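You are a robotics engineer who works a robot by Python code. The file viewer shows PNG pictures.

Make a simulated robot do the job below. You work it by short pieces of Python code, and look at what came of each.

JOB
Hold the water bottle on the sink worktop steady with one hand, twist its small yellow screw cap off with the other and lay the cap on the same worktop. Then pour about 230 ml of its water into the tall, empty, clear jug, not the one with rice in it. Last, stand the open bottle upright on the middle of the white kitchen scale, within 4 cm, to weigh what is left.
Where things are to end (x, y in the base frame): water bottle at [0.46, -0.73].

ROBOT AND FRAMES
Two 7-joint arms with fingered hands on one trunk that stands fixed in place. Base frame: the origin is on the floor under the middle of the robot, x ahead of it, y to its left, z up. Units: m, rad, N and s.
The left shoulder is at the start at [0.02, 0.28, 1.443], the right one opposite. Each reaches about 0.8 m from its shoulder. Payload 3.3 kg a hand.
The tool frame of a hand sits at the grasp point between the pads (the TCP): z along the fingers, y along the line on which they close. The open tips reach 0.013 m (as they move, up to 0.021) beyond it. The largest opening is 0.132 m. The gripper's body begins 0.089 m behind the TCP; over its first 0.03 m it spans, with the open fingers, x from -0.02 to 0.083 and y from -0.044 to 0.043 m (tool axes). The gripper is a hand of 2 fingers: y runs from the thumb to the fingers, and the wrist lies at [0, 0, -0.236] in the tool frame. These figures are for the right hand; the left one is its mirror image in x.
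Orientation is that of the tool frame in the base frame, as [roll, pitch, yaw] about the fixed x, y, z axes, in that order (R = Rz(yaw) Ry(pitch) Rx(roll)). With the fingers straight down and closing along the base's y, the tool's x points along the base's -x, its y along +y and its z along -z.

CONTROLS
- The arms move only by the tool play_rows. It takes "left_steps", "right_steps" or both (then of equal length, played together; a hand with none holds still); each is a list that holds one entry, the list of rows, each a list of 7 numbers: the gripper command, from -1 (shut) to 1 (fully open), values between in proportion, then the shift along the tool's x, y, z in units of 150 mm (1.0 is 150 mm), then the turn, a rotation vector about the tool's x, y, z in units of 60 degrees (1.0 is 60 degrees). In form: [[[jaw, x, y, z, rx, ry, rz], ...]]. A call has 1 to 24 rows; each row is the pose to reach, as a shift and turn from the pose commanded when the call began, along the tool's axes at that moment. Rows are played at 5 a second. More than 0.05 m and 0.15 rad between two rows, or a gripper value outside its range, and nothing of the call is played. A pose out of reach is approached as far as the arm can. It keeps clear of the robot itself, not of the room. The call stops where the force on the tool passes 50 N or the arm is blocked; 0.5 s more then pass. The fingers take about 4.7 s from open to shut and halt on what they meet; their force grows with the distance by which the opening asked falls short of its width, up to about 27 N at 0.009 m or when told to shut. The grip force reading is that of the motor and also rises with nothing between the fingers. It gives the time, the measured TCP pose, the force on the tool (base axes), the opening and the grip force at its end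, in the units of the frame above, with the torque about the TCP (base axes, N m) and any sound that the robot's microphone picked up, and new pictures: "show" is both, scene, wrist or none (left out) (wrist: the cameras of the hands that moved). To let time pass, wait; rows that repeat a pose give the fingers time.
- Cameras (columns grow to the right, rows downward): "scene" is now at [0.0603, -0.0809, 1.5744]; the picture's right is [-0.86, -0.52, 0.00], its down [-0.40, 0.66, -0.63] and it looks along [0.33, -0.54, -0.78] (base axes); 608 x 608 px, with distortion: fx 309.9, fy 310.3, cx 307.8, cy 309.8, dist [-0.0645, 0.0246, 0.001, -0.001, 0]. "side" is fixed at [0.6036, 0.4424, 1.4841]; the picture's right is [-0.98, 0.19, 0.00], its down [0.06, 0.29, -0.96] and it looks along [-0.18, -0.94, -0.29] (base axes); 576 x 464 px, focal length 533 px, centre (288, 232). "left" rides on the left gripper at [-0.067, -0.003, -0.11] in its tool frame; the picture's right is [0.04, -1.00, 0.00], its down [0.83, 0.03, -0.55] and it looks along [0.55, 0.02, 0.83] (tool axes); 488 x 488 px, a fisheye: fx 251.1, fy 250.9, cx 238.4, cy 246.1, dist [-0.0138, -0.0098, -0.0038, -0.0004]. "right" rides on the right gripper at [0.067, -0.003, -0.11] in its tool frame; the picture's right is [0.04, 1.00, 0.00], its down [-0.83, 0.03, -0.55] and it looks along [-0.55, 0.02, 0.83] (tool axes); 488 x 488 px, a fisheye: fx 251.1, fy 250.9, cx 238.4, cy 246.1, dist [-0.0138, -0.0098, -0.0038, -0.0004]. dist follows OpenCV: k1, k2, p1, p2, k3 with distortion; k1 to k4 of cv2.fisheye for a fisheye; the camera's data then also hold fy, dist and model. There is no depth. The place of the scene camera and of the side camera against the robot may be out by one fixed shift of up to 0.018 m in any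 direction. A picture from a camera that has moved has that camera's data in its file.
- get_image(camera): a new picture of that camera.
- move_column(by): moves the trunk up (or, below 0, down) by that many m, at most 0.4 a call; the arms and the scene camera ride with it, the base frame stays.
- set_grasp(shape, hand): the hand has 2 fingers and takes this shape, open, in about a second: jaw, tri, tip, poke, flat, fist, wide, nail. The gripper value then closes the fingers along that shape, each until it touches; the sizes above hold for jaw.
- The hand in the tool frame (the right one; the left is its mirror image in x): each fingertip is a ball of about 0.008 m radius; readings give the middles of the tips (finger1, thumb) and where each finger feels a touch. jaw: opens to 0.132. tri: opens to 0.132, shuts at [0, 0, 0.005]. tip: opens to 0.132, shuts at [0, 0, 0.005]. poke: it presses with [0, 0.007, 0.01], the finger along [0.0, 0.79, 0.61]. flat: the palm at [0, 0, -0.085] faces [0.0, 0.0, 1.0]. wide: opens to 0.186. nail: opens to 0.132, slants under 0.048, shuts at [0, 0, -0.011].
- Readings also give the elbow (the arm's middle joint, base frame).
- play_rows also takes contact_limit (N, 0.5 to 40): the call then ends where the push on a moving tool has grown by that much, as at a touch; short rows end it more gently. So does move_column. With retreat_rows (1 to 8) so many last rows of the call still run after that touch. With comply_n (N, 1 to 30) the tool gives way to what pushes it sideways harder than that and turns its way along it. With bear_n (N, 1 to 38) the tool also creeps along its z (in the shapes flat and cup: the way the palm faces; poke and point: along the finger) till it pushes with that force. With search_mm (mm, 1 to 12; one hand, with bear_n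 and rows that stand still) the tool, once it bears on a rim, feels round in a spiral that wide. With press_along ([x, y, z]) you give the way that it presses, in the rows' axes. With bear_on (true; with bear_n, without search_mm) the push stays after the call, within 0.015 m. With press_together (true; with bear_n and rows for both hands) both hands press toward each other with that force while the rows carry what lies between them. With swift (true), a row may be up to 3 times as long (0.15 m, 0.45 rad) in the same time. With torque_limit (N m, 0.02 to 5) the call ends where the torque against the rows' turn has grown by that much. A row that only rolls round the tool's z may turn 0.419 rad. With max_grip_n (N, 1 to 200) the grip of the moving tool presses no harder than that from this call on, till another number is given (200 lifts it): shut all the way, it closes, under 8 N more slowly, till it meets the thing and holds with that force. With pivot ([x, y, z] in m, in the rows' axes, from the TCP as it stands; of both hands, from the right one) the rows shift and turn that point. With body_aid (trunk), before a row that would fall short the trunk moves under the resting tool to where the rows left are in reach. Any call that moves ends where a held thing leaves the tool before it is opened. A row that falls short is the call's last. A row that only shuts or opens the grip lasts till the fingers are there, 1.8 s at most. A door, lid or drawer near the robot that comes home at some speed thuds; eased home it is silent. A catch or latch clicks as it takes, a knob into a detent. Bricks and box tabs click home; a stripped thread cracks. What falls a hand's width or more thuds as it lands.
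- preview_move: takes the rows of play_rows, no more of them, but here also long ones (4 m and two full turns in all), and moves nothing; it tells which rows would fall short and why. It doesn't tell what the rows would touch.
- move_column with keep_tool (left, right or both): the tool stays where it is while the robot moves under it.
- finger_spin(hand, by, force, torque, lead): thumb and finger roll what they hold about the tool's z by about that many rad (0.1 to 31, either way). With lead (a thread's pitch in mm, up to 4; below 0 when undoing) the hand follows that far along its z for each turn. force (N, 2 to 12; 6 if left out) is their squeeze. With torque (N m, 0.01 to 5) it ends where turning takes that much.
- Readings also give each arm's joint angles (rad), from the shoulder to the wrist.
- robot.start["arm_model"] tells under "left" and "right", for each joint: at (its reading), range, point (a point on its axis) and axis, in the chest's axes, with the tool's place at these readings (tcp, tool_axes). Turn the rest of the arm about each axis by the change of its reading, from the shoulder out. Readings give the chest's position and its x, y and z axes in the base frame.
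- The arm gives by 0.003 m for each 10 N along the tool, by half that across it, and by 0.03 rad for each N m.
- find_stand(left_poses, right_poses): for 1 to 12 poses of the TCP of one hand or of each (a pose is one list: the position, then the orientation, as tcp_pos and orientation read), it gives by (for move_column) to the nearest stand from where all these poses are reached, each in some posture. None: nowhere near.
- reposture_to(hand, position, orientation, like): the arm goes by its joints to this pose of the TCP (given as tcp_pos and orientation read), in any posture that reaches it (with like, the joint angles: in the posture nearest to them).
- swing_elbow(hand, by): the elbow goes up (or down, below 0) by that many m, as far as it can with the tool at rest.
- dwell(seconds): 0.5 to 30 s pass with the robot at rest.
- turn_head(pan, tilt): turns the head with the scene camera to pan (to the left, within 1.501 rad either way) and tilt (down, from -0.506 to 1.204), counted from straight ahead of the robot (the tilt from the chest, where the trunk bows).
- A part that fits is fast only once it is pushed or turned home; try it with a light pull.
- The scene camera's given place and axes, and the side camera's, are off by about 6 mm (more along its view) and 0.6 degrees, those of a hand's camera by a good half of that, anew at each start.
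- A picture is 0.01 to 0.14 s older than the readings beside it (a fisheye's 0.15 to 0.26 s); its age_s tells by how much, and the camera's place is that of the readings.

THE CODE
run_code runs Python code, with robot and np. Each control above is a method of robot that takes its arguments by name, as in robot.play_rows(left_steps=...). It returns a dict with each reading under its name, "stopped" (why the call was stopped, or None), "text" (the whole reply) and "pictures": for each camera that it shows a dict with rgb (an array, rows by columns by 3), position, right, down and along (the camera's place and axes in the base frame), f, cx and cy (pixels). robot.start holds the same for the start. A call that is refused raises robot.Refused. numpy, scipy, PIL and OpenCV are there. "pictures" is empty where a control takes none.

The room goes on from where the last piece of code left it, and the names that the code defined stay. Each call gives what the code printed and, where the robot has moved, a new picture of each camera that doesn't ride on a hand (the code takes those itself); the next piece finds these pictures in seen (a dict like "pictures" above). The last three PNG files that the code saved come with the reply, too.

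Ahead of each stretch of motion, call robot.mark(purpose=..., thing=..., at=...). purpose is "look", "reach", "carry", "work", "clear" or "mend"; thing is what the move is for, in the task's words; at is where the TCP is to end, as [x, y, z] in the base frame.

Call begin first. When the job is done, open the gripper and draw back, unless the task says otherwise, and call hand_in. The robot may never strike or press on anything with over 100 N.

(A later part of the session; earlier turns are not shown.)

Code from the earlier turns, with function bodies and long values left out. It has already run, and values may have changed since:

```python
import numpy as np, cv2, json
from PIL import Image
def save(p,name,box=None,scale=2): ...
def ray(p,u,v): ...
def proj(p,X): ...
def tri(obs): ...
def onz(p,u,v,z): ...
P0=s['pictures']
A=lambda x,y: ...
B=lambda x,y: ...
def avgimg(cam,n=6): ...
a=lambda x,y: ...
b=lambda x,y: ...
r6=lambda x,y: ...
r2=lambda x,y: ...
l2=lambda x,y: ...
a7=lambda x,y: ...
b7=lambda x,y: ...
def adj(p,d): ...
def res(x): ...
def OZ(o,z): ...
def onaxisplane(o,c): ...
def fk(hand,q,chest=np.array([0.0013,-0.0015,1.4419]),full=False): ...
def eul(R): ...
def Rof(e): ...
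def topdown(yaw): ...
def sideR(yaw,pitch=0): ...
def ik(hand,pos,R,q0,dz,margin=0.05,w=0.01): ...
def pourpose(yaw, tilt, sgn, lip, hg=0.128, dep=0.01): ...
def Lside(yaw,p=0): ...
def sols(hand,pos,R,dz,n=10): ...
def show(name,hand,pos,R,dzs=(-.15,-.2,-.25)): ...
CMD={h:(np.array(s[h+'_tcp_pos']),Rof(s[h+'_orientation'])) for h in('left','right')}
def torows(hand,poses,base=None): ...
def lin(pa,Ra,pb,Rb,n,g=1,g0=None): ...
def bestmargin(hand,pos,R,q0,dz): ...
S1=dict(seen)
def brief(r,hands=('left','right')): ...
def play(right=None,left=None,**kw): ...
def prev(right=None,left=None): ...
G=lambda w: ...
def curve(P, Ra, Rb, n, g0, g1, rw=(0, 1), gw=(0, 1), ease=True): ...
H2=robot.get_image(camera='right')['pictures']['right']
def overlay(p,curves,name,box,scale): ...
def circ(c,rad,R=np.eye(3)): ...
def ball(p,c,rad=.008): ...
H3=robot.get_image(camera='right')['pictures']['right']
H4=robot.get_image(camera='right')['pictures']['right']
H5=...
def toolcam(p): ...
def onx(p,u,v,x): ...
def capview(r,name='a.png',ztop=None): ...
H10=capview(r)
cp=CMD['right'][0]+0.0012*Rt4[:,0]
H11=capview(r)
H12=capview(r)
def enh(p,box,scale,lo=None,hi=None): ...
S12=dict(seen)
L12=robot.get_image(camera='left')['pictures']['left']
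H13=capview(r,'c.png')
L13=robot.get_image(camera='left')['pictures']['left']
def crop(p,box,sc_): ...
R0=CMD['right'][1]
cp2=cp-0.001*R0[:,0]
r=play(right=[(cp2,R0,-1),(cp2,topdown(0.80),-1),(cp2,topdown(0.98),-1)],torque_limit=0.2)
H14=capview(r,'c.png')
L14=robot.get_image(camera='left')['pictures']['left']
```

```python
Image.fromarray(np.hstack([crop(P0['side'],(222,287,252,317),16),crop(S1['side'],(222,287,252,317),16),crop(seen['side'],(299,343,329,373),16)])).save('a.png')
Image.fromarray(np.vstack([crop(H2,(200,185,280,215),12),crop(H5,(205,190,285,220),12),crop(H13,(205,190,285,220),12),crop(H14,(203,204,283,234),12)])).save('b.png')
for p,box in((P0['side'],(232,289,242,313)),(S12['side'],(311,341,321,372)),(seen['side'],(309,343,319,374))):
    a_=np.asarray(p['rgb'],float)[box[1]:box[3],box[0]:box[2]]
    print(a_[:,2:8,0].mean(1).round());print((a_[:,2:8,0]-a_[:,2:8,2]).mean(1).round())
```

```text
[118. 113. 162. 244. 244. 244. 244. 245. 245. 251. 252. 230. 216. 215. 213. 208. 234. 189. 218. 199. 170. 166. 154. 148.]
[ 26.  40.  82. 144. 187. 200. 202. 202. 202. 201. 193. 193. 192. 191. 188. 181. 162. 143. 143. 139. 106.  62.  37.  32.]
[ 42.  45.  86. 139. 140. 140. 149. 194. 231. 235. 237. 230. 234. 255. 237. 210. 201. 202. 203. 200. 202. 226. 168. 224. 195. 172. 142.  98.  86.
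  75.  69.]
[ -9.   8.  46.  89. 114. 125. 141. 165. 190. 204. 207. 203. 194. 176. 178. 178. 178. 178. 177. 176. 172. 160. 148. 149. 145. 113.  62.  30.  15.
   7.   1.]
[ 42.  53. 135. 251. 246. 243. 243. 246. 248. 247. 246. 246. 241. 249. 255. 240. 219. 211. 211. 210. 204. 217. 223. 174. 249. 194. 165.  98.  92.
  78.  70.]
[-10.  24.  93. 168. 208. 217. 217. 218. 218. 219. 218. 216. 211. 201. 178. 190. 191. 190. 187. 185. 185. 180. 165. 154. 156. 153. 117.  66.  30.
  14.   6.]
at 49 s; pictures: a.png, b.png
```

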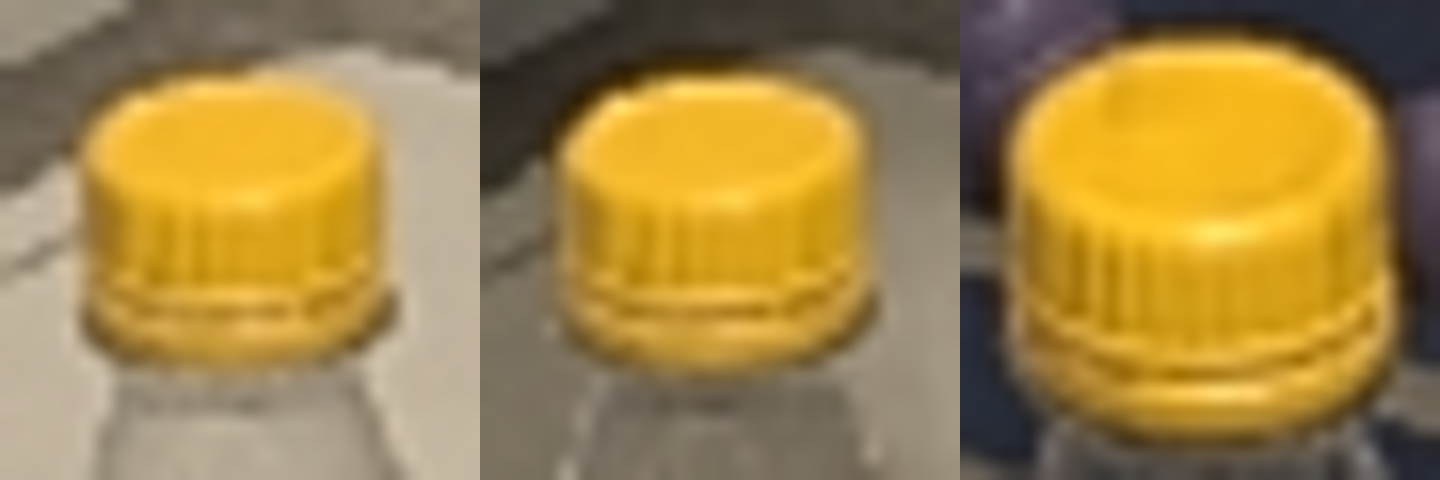

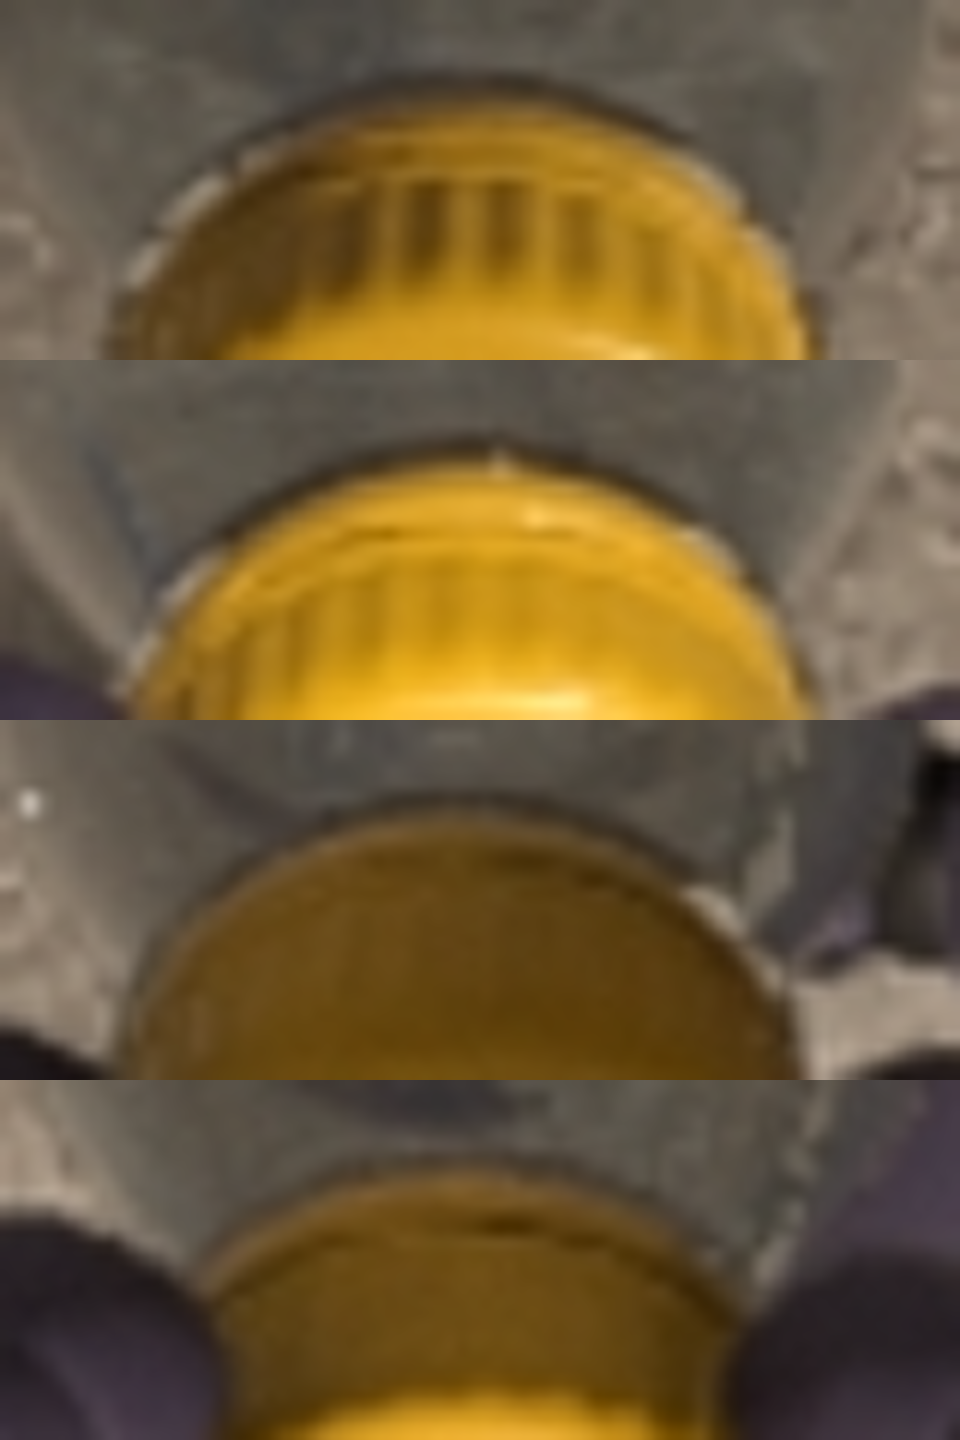

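```python
robot.mark(purpose='mend',thing='yellow screw cap',at=[float(v) for v in cp])
R0=CMD['right'][1];Rt5=topdown(0.2);cp3=cp+[.0015,.0012,0]
r=play(right=[(cp2,R0,G(.034)),(cp2,R0,G(.04))]+curve([cp2,cp3],R0,Rt5,7,G(.04),G(.044)));brief(r)
H15=capview(r);L15=robot.get_image(camera='left')['pictures']['left']
def capedge(H):
    a_=np.asarray(H['rgb'],float);y=(a_[...,0]-a_[...,2])/(a_[...,0]+a_[...,2]+1)
    m=cv2.resize(y[180:300,180:310].astype(np.float32),None,fx=4,fy=4,interpolation=cv2.INTER_LINEAR)>0.42
    n,lab,st,ce=cv2.connectedComponentsWithStats(m.astype(np.uint8));k=1+np.argmax(st[1:,4])
    return np.array([ce[k][0]/4+180,ce[k][1]/4+180,np.sqrt(st[k,4])/4])
for n_,H in dict(H3=H3,H5=H5,H10=H10,H11=H11,H12=H12,H13=H13,H14=H14,H15=H15).items(): print(n_,capedge(H))
```

```text
t 52.2 stopped None
left pos [0.4649, -0.212, 0.9898] ori [3.126, 1.489, 2.125] F [0.6, 0.5, 3.9] M [0.13, -0.03, -0.02] w 0.0128 gf 27.0 
  q [1.395, -0.265, -2.468, 1.18, 0.689, -0.569, -2.962] elb [0.2914, 0.1888, 1.1704] tips [[0.0009, 0.001, 0.001], [0.0, -0.0101, 0.0002]]
right pos [0.4402, -0.1743, 1.1245] ori [3.141, 0.0, -2.945] F [0.8, -0.5, -0.1] M [-0.01, -0.01, 0.0] w 0.0437 gf 0.0 
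  q [2.335, 0.124, -2.19, 1.351, -1.264, 0.826, 0.92] elb [0.2473, -0.2971, 1.4298] tips [[-0.0009, 0.0294, 0.0051], [-0.0005, -0.0316, 0.0052]]
   left_touch [[-0.0004, 0.0291, -0.0475], [0.0, -0.0239, -0.0277]]
   right joints allow a turn about the tool's z of [2.094, -4.189]
H3 [245.4043 233.3226  56.8039]
H5 [244.569  233.2269  58.1705]
H10 [241.8143 230.1131  56.0842]
H11 [243.8176 232.1479  56.6309]
H12 [243.9201 231.9703  56.989 ]
H13 [243.5307 232.5082  56.7874]
H14 [242.2158 245.9463  53.3643]
H15 [246.6324 228.0543  56.616 ]
at 52 s; pictures: scene, side, a.png
```

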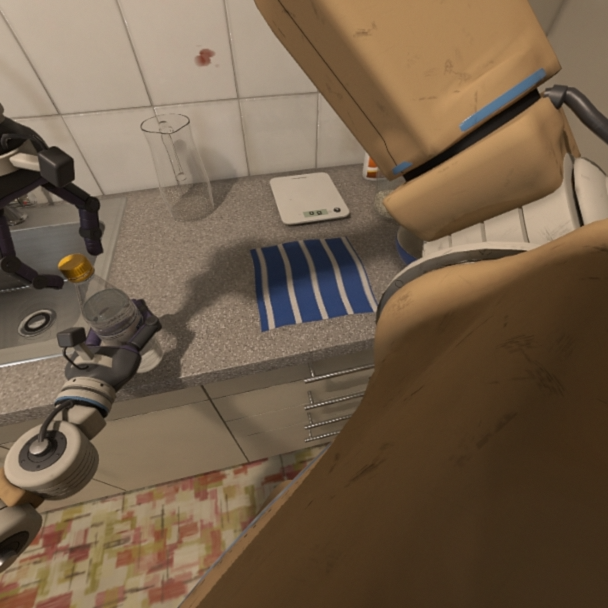

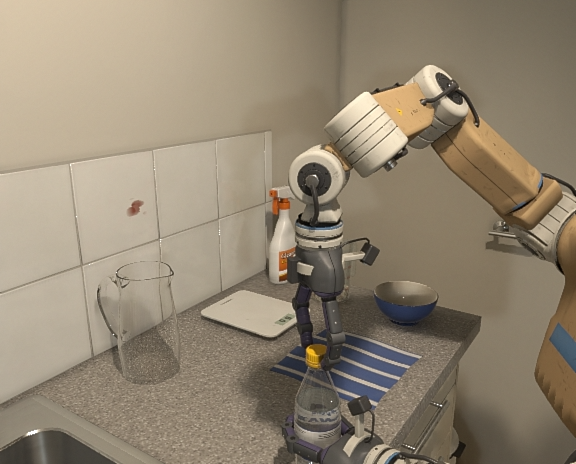

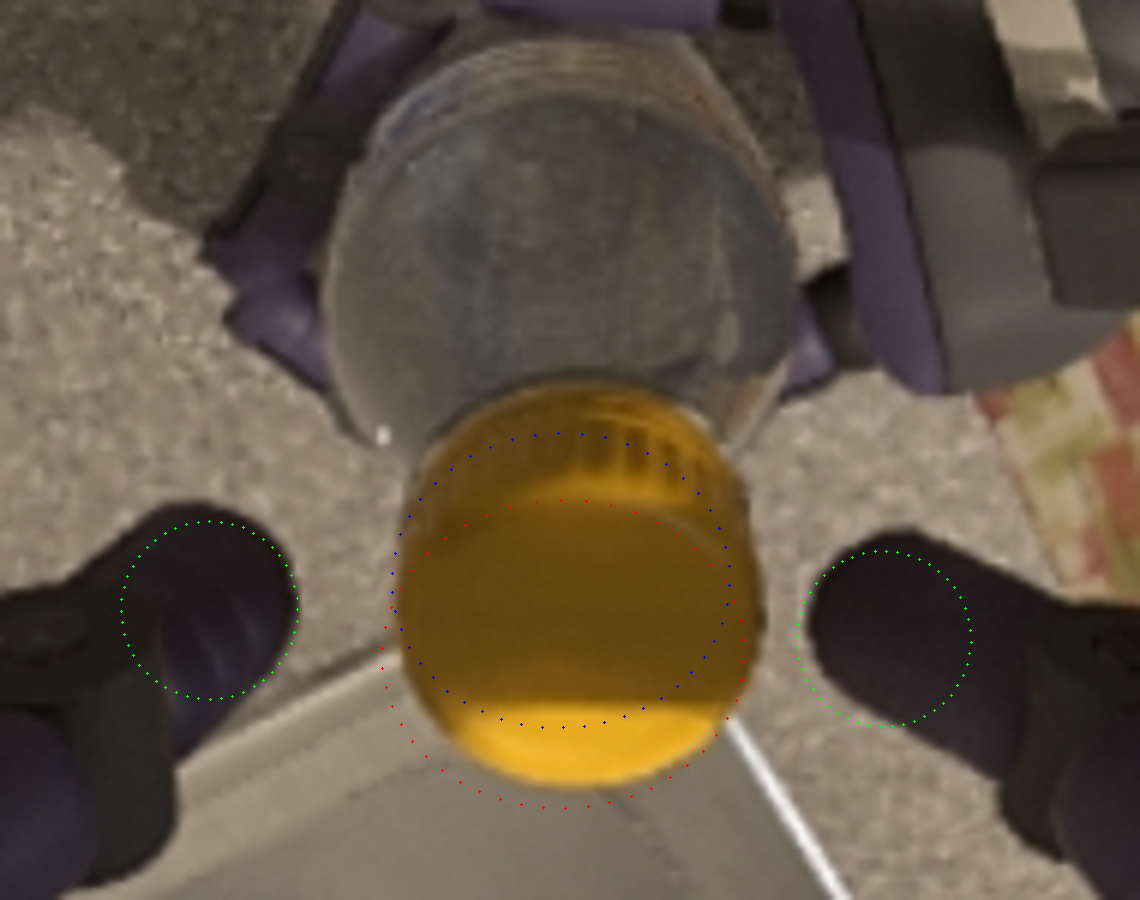

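```python
cp4=cp3+0.0013*Rt5[:,0]+0.0012*Rt5[:,1]
robot.mark(purpose='work',thing='yellow screw cap',at=[float(v) for v in cp4+[0,0,.006]])
r=play(right=[(cp4,Rt5,G(.038)),(cp4,Rt5,-1),(cp4,Rt5,-1)]);brief(r,['right'])
def snap(): return {c:robot.get_image(camera=c)['pictures'][c] for c in('right','left','side','scene')}
LOG=[snap()];print(capedge(LOG[-1]['right']))
def line(r): print('R F',r['right_force'],'M',r['right_moment'],'w',r['right_gripper_width'],r['right_grip_force'],r.get('right_touch'),'yaw',r['right_orientation'][2],'| L F',r['left_force'],'M',r['left_moment'],r['stopped'],[ (k,r[k]) for k in r if 'sound' in k or 'hear' in k])
if abs(capedge(LOG[-1]['right'])[1]-230.3)<1.5:
    for yaw in (0.3,0.4):
        r=play(right=lin(cp4,CMD['right'][1],cp4,topdown(yaw),3,-1));line(r)
        LOG.append(snap());e=capedge(LOG[-1]['right']);print(e)
        if abs(e[1]-230.3)>3:break
Image.fromarray(np.vstack([enh(l['right'],(205,188,285,220),12) for l in LOG])).save('a.png')
Image.fromarray(np.vstack([crop(l['left'],(150,290,330,400),3) for l in LOG])).save('b.png')
Image.fromarray(np.vstack([crop(l['side'],(300,346,334,370),16) for l in LOG])).save('c.png')
```

```text
t 53.9 stopped None
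right pos [0.4374, -0.1743, 1.1239] ori [3.139, 0.002, -2.942] F [-0.9, 0.4, 0.4] M [0.02, 0.02, -0.04] w 0.0278 gf 26.9 
  q [2.335, 0.129, -2.182, 1.365, -1.265, 0.819, 0.929] elb [0.2442, -0.2953, 1.4301] tips [[-0.0002, 0.0202, 0.0047], [0.0009, -0.0205, 0.0037]]
   left_mean force [0.52, 0.96, 3.63]
   left_touch [[0.0, 0.0291, -0.0474], [0.0003, -0.0235, -0.0278]]
   right_mean force [-0.82, -0.7, -0.08]
   right_touch [[-0.0011, 0.0161, 0.0039], [-0.0015, -0.0149, 0.0041]]
   right joints allow a turn about the tool's z of [2.094, -4.189]
[243.9569 234.4568  57.0647]
at 54 s; pictures: scene, side, a.png, b.png, c.png
```

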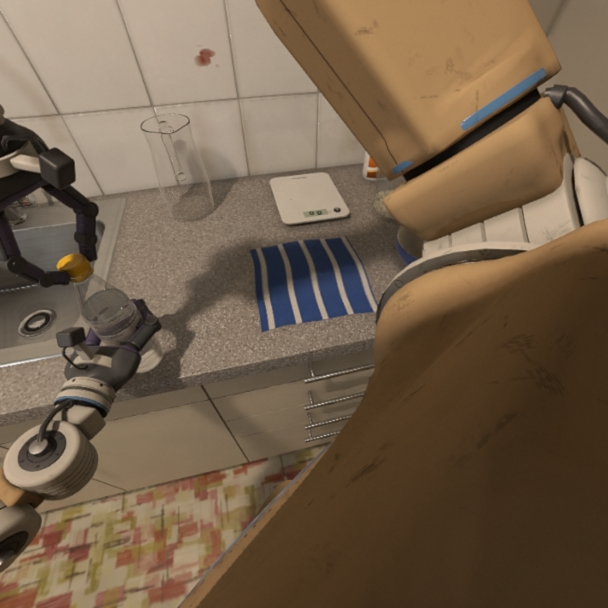

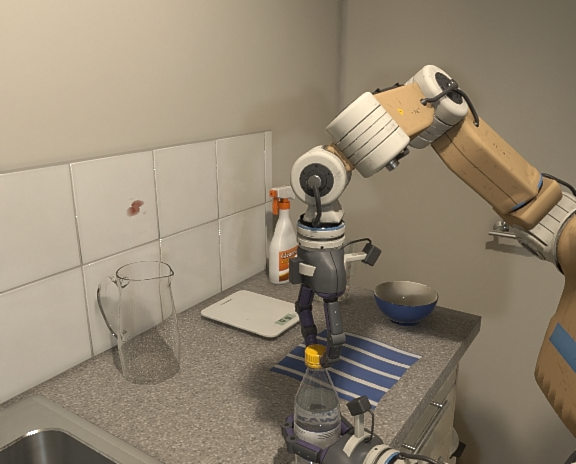

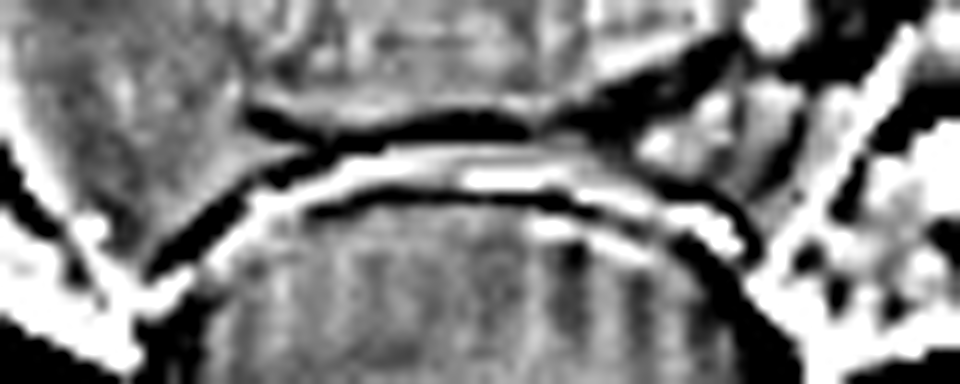

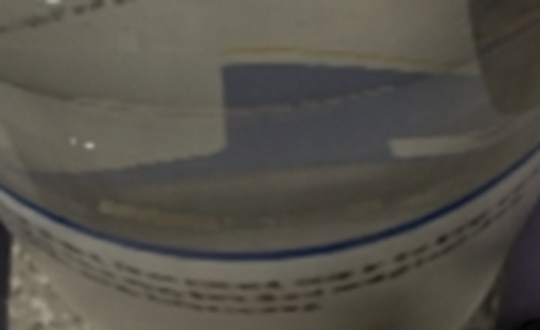

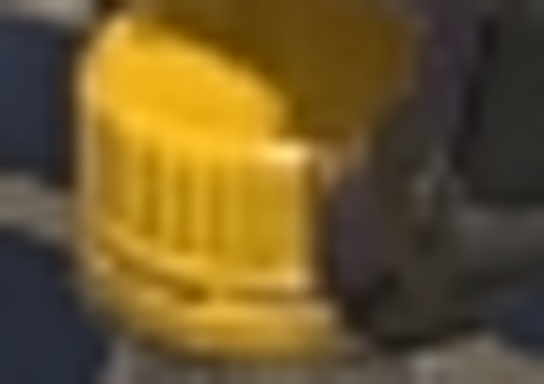

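```python
cp5=cp4-0.0006*Rt5[:,0]
r=play(right=[(cp4,Rt5,G(.035)),(cp5,Rt5,G(.035))]);line(r);print(r['right_tcp_pos'])
e=capedge(snap()['right']);print(e)
if abs(e[1]-230.3)<1.6:
    r=play(right=[(cp5,Rt5,-1),(cp5,Rt5,-1)]);line(r)
    LOG=[snap()];e=capedge(LOG[-1]['right']);print(e)
    for yaw in (0.3,0.4):
        r=play(right=lin(cp5,CMD['right'][1],cp5,topdown(yaw),3,-1));line(r)
        LOG.append(snap());e=capedge(LOG[-1]['right']);print(e)
        if abs(e[1]-231)>3.5:break
Image.fromarray(np.vstack([enh(l['right'],(205,188,285,220),12) for l in LOG])).save('a.png')
Image.fromarray(np.vstack([crop(l['left'],(150,290,330,400),3) for l in LOG])).save('b.png')
Image.fromarray(np.vstack([crop(l['side'],(300,346,334,370),16) for l in LOG])).save('c.png')
```

```text
R F [0.1, -0.1, -0.1] M [0.05, 0.0, 0.02] w 0.0343 0.0 None yaw -2.942 | L F [-0.4, 0.6, 3.1] M [0.13, 0.01, 0.03] None []
[0.4389, -0.1741, 1.1236]
[243.7075 231.6158  56.7478]
R F [-0.3, -0.7, 0.0] M [0.02, 0.01, 0.04] w 0.0278 12.3 [[-0.0012, 0.0161, 0.0051], [-0.0011, -0.0165, 0.0036]] yaw -2.942 | L F [0.1, 0.8, 3.7] M [0.09, 0.04, 0.01] None []
[243.728 232.276  57.092]
R F [-0.3, 0.6, 0.5] M [0.06, 0.04, -0.07] w 0.0278 19.8 [[-0.0012, 0.0159, 0.0056], [0.0009, -0.0156, 0.0045]] yaw -2.843 | L F [0.8, -0.6, 2.3] M [0.1, 0.05, 0.04] None []
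[244.1604 230.4107  57.22  ]
R F [-1.3, -0.6, -0.3] M [0.01, 0.02, -0.23] w 0.0274 26.4 [[0.0, 0.0159, 0.0046], [0.0001, -0.015, 0.0042]] yaw -2.755 | L F [-0.4, 0.0, 3.3] M [0.08, 0.06, 0.19] None []
[244.3775 230.6124  57.2036]
at 58 s; pictures: scene, side, a.png, b.png, c.png
```

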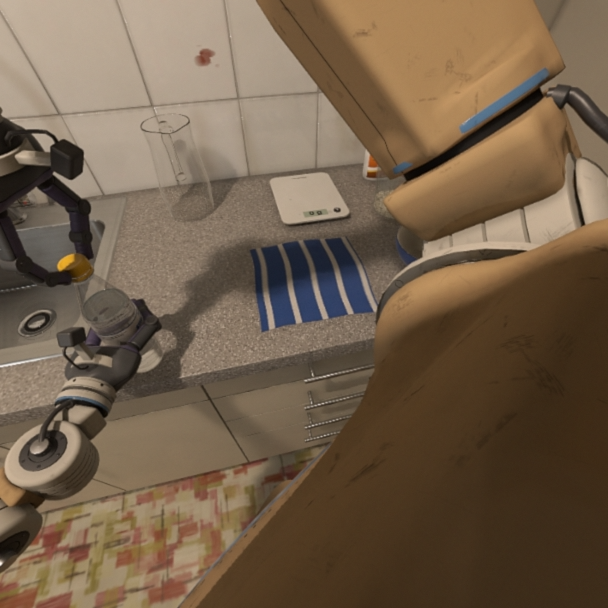

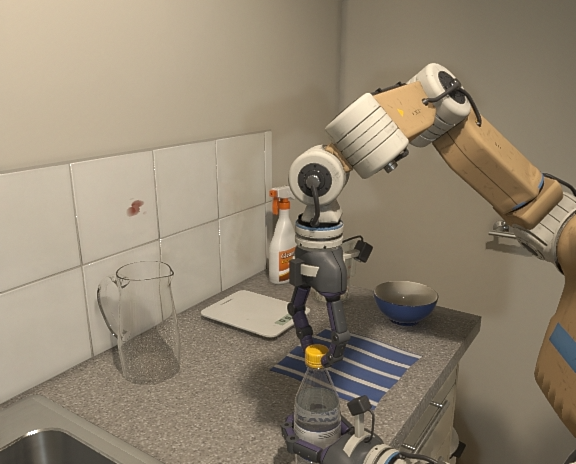

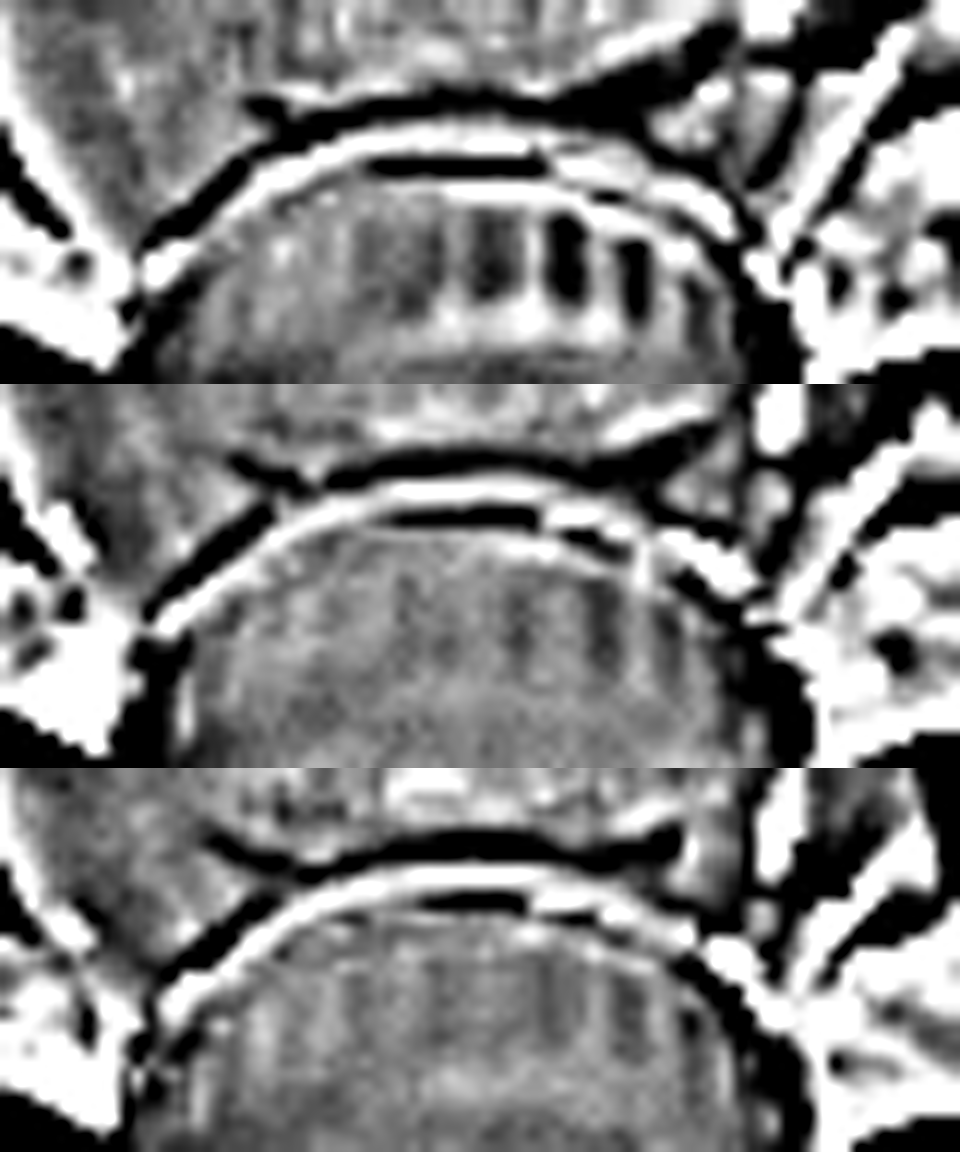

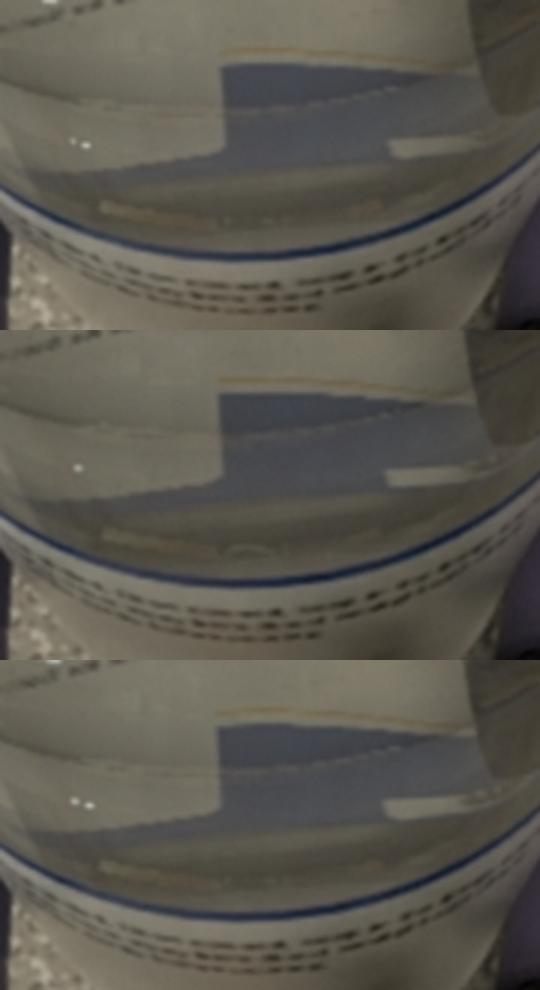

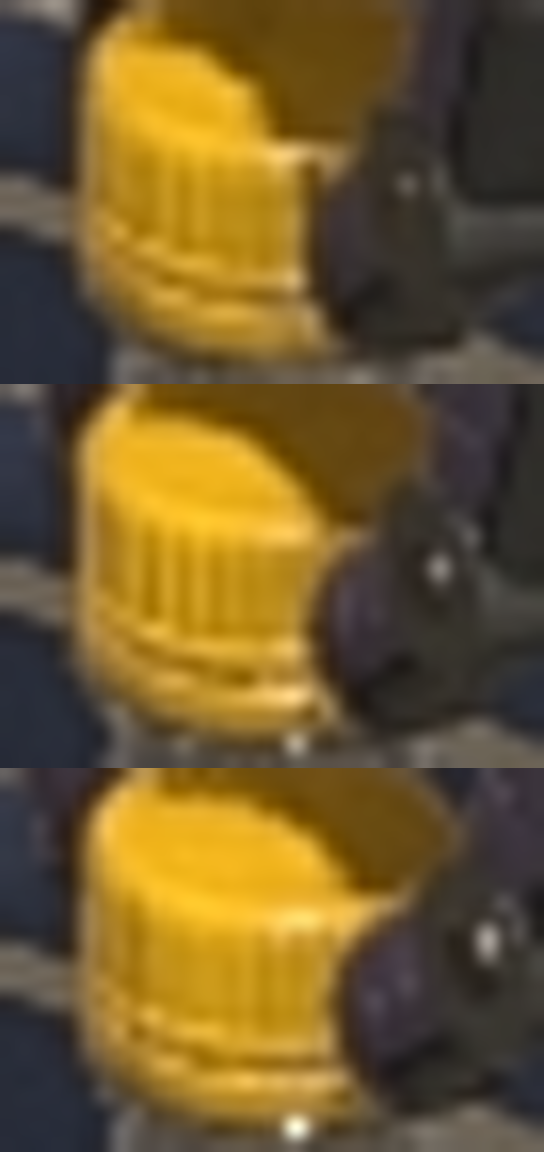

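```python
for yaw in (0.5,0.6):
    r=play(right=lin(cp5,CMD['right'][1],cp5,topdown(yaw),3,-1));line(r);print(r['right_fingertips'])
    LOG.append(snap());e=capedge(LOG[-1]['right']);print(e)
    if abs(e[1]-231)>3:break
Image.fromarray(np.vstack([enh(l['right'],(205,188,285,220),12) for l in LOG[2:]])).save('a.png')
Image.fromarray(np.vstack([np.clip(crop(l['right'],(150,200,340,250),6).astype(float)*1.8,0,255).astype(np.uint8) for l in LOG])).save('b.png')
Image.fromarray(np.vstack([crop(l['left'],(150,290,330,400),3) for l in LOG[2:]])).save('c.png')
```

```text
R F [-0.6, 0.3, 0.2] M [0.05, 0.0, -0.46] w 0.0275 27.0 [[0.0001, 0.0158, 0.0056], [0.0, -0.015, 0.0031]] yaw -2.656 | L F [1.1, 0.5, 3.7] M [0.02, 0.06, 0.43] None []
[[-0.0006, 0.02, 0.0042], [0.0004, -0.0199, 0.004]]
[244.2389 230.8497  57.0477]
R F [-0.7, -0.2, 0.5] M [0.03, 0.02, -0.5] w 0.0275 26.6 [[0.0004, 0.0158, 0.0049], [0.001, -0.0146, 0.0023]] yaw -2.559 | L F [1.0, -0.4, 3.9] M [0.12, 0.06, 0.4] None []
[[-0.0006, 0.02, 0.0042], [0.0004, -0.0199, 0.004]]
[244.2819 230.8825  57.1336]
at 60 s; pictures: scene, side, a.png, b.png, c.png
```

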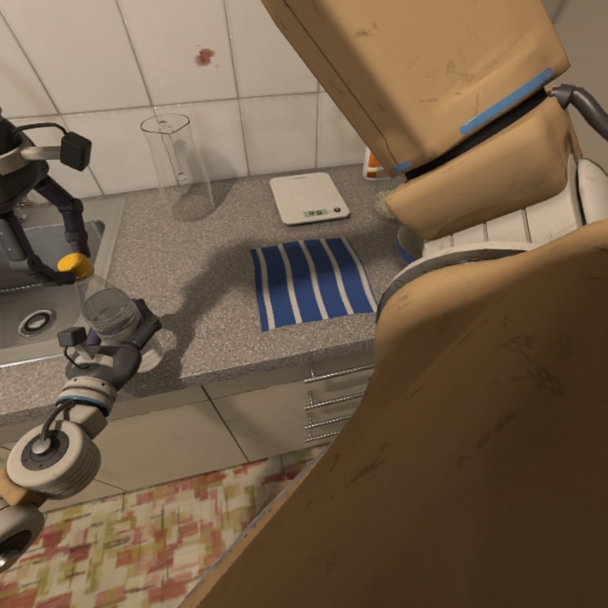

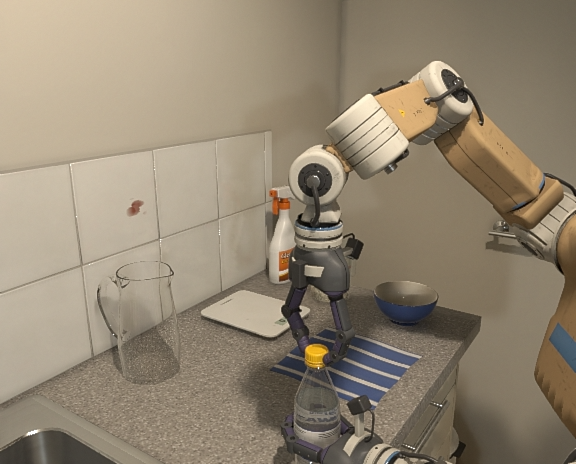

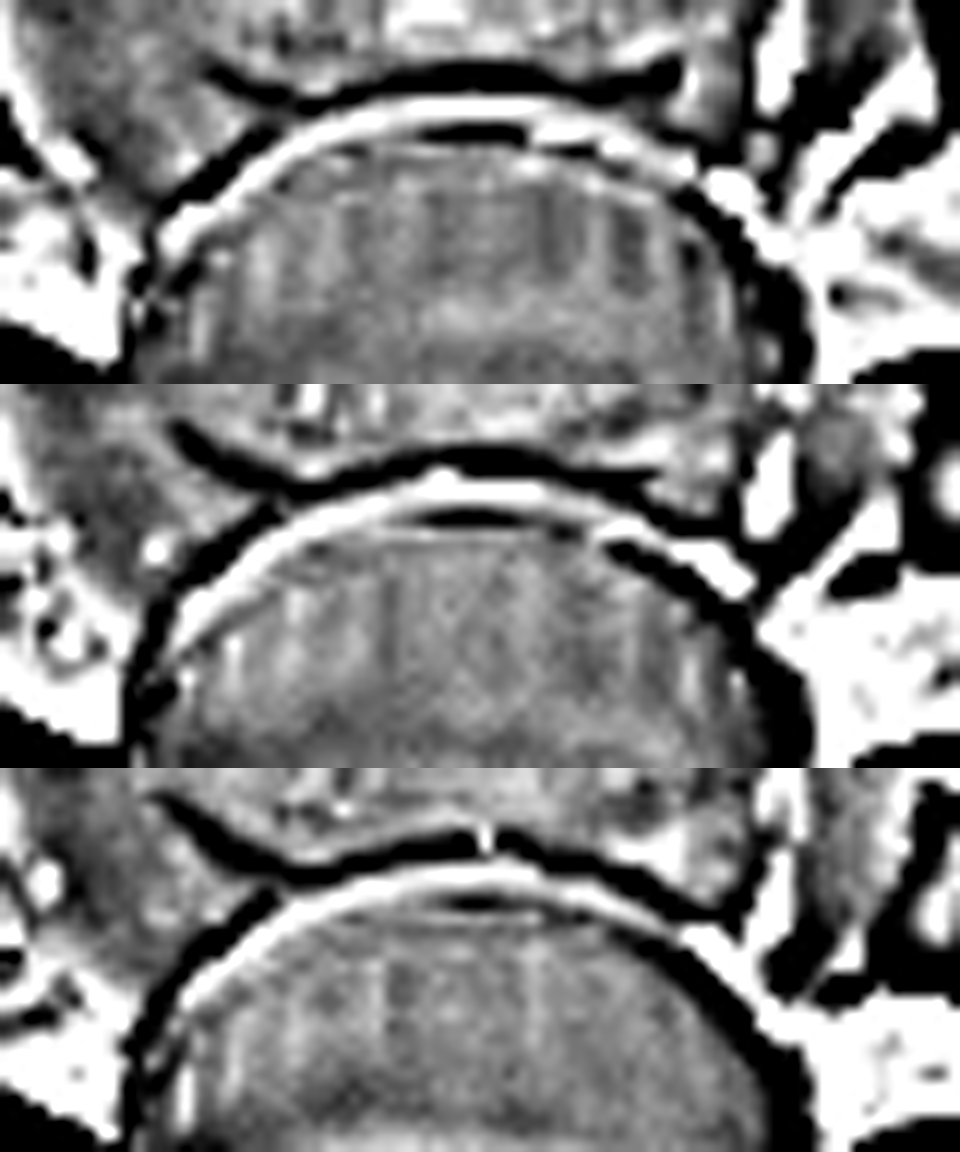

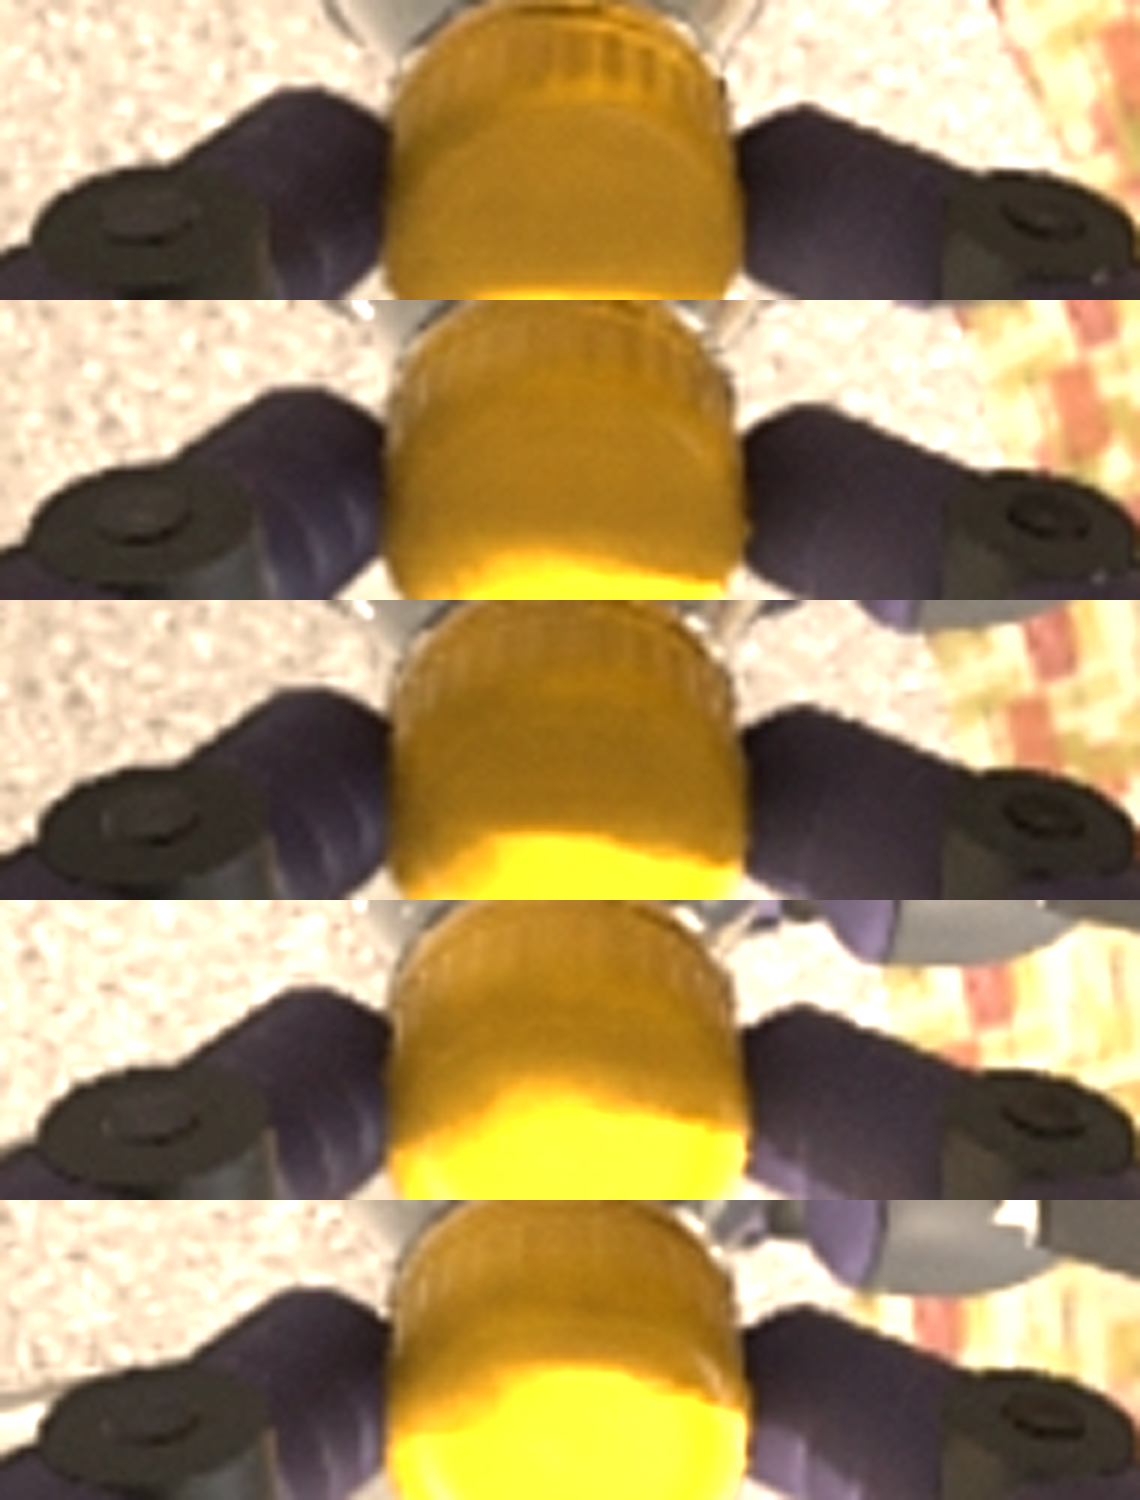

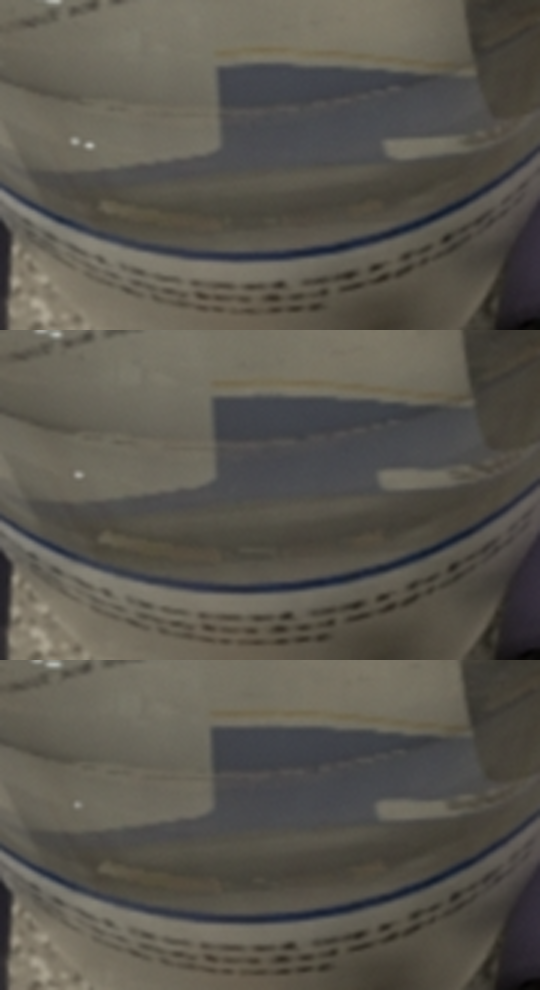

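```python
yaw=0.6
for i in range(4):
    yaw+=0.2;pz=cp5+[0,0,0.003*(yaw-.5)/(2*np.pi)]
    r=play(right=lin(*CMD['right'],pz,topdown(yaw),5,-1));line(r)
    LOG.append(snap());e=capedge(LOG[-1]['right']);print(yaw,e)
    if abs(e[1]-231)>2.5 or r['stopped'] or abs(r['right_moment'][2])<0.15:break
Image.fromarray(np.vstack([enh(l['right'],(205,188,285,220),8) for l in LOG[4:]])).save('a.png')
Image.fromarray(np.vstack([crop(l['left'],(150,290,330,400),3) for l in LOG[4:]])).save('b.png')
Image.fromarray(np.hstack([crop(l['side'],(300,342,334,374),10) for l in LOG[4:]])).save('c.png')
```

```text
R F [-0.5, 0.0, 0.1] M [0.04, 0.05, -0.07] w 0.0275 26.8 [[-0.0003, 0.0161, 0.0054], [-0.0008, -0.0146, 0.0031]] yaw -2.345 | L F [0.7, -0.9, 3.2] M [0.1, -0.01, 0.1] None []
0.8 [244.6101 230.3853  56.6376]
at 62 s; pictures: scene, side, a.png, b.png, c.png
```

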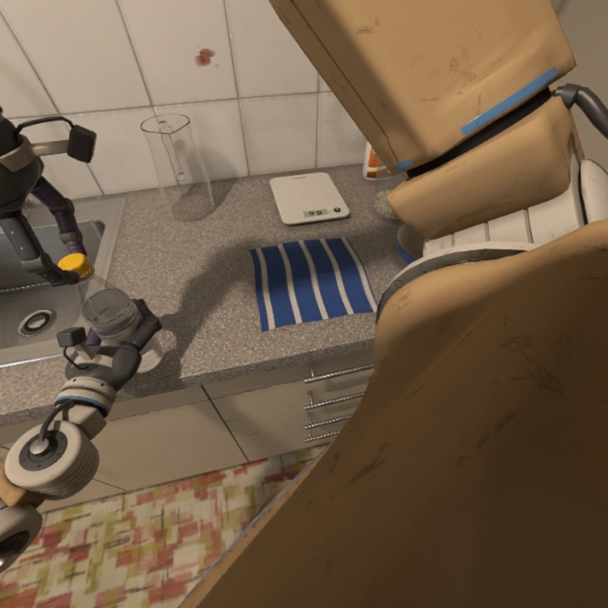

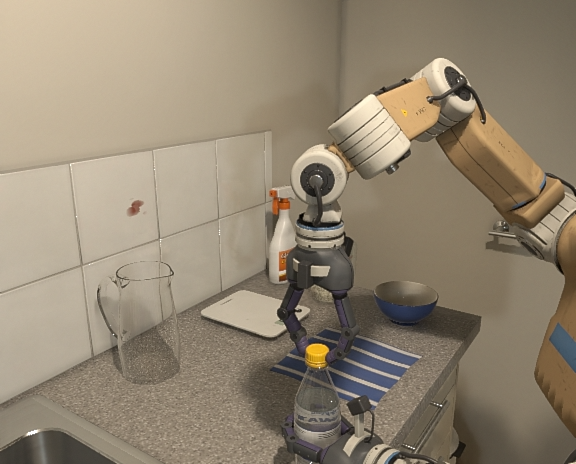

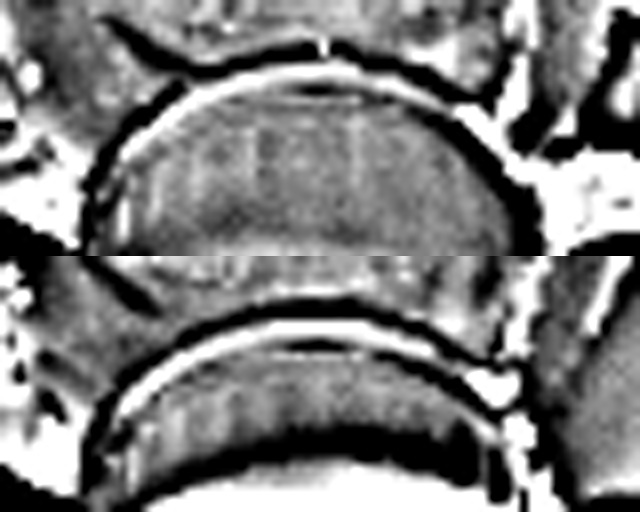

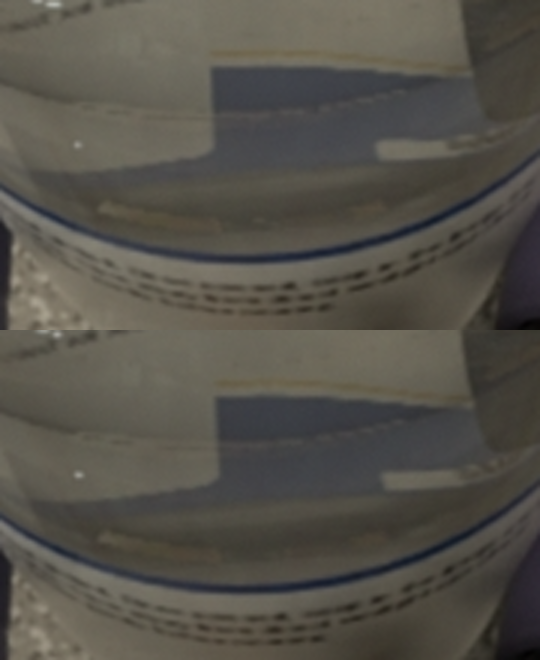

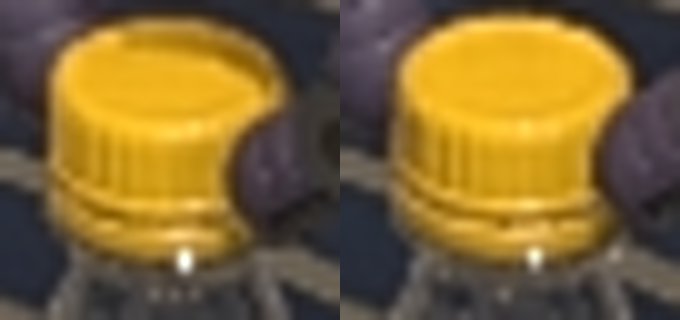

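```python
r=robot.finger_spin(hand='right',by=-9.0,force=10,lead=-3.0);brief(r);print(r['text'].split('\n')[0])
LOG.append(snap());print(capedge(LOG[-1]['right']))
save(LOG[-1]['right'],'a.png',(120,110,370,310),4);save(LOG[-1]['side'],'b.png',(280,310,360,390),10)
```

```text
t 80.2 stopped it has come off its thread and is still held
left pos [0.4653, -0.2131, 0.99] ori [3.091, 1.487, 2.095] F [0.4, -1.7, 2.4] M [0.05, -0.02, 0.0] w 0.0124 gf 26.5 
  q [1.398, -0.267, -2.466, 1.182, 0.682, -0.571, -2.96] elb [0.2887, 0.1841, 1.1702] tips [[0.0009, 0.001, 0.001], [0.0, -0.0101, 0.0002]]
right pos [0.4378, -0.1754, 1.1324] ori [-3.137, 0.005, 0.797] F [0.1, 0.3, -0.4] M [0.04, 0.02, 0.03] w 0.0275 gf 10.0 
  q [2.51, 0.031, -2.524, 1.456, -0.77, 1.014, -2.553] elb [0.2183, -0.2729, 1.4629] tips [[-0.0001, 0.0211, 0.0048], [-0.0001, -0.0207, 0.0044]]
   left_touch [[-0.0005, 0.0291, -0.0474], [-0.0004, -0.0237, -0.028]]
   right_touch [[-0.0002, 0.0162, 0.0049], [0.0001, -0.0147, 0.0038]]
   fingers rolled -6.283
   strokes 3
time: 80.2
[243.0126 227.8767  59.1888]
at 80 s; pictures: scene, side, a.png, b.png
```

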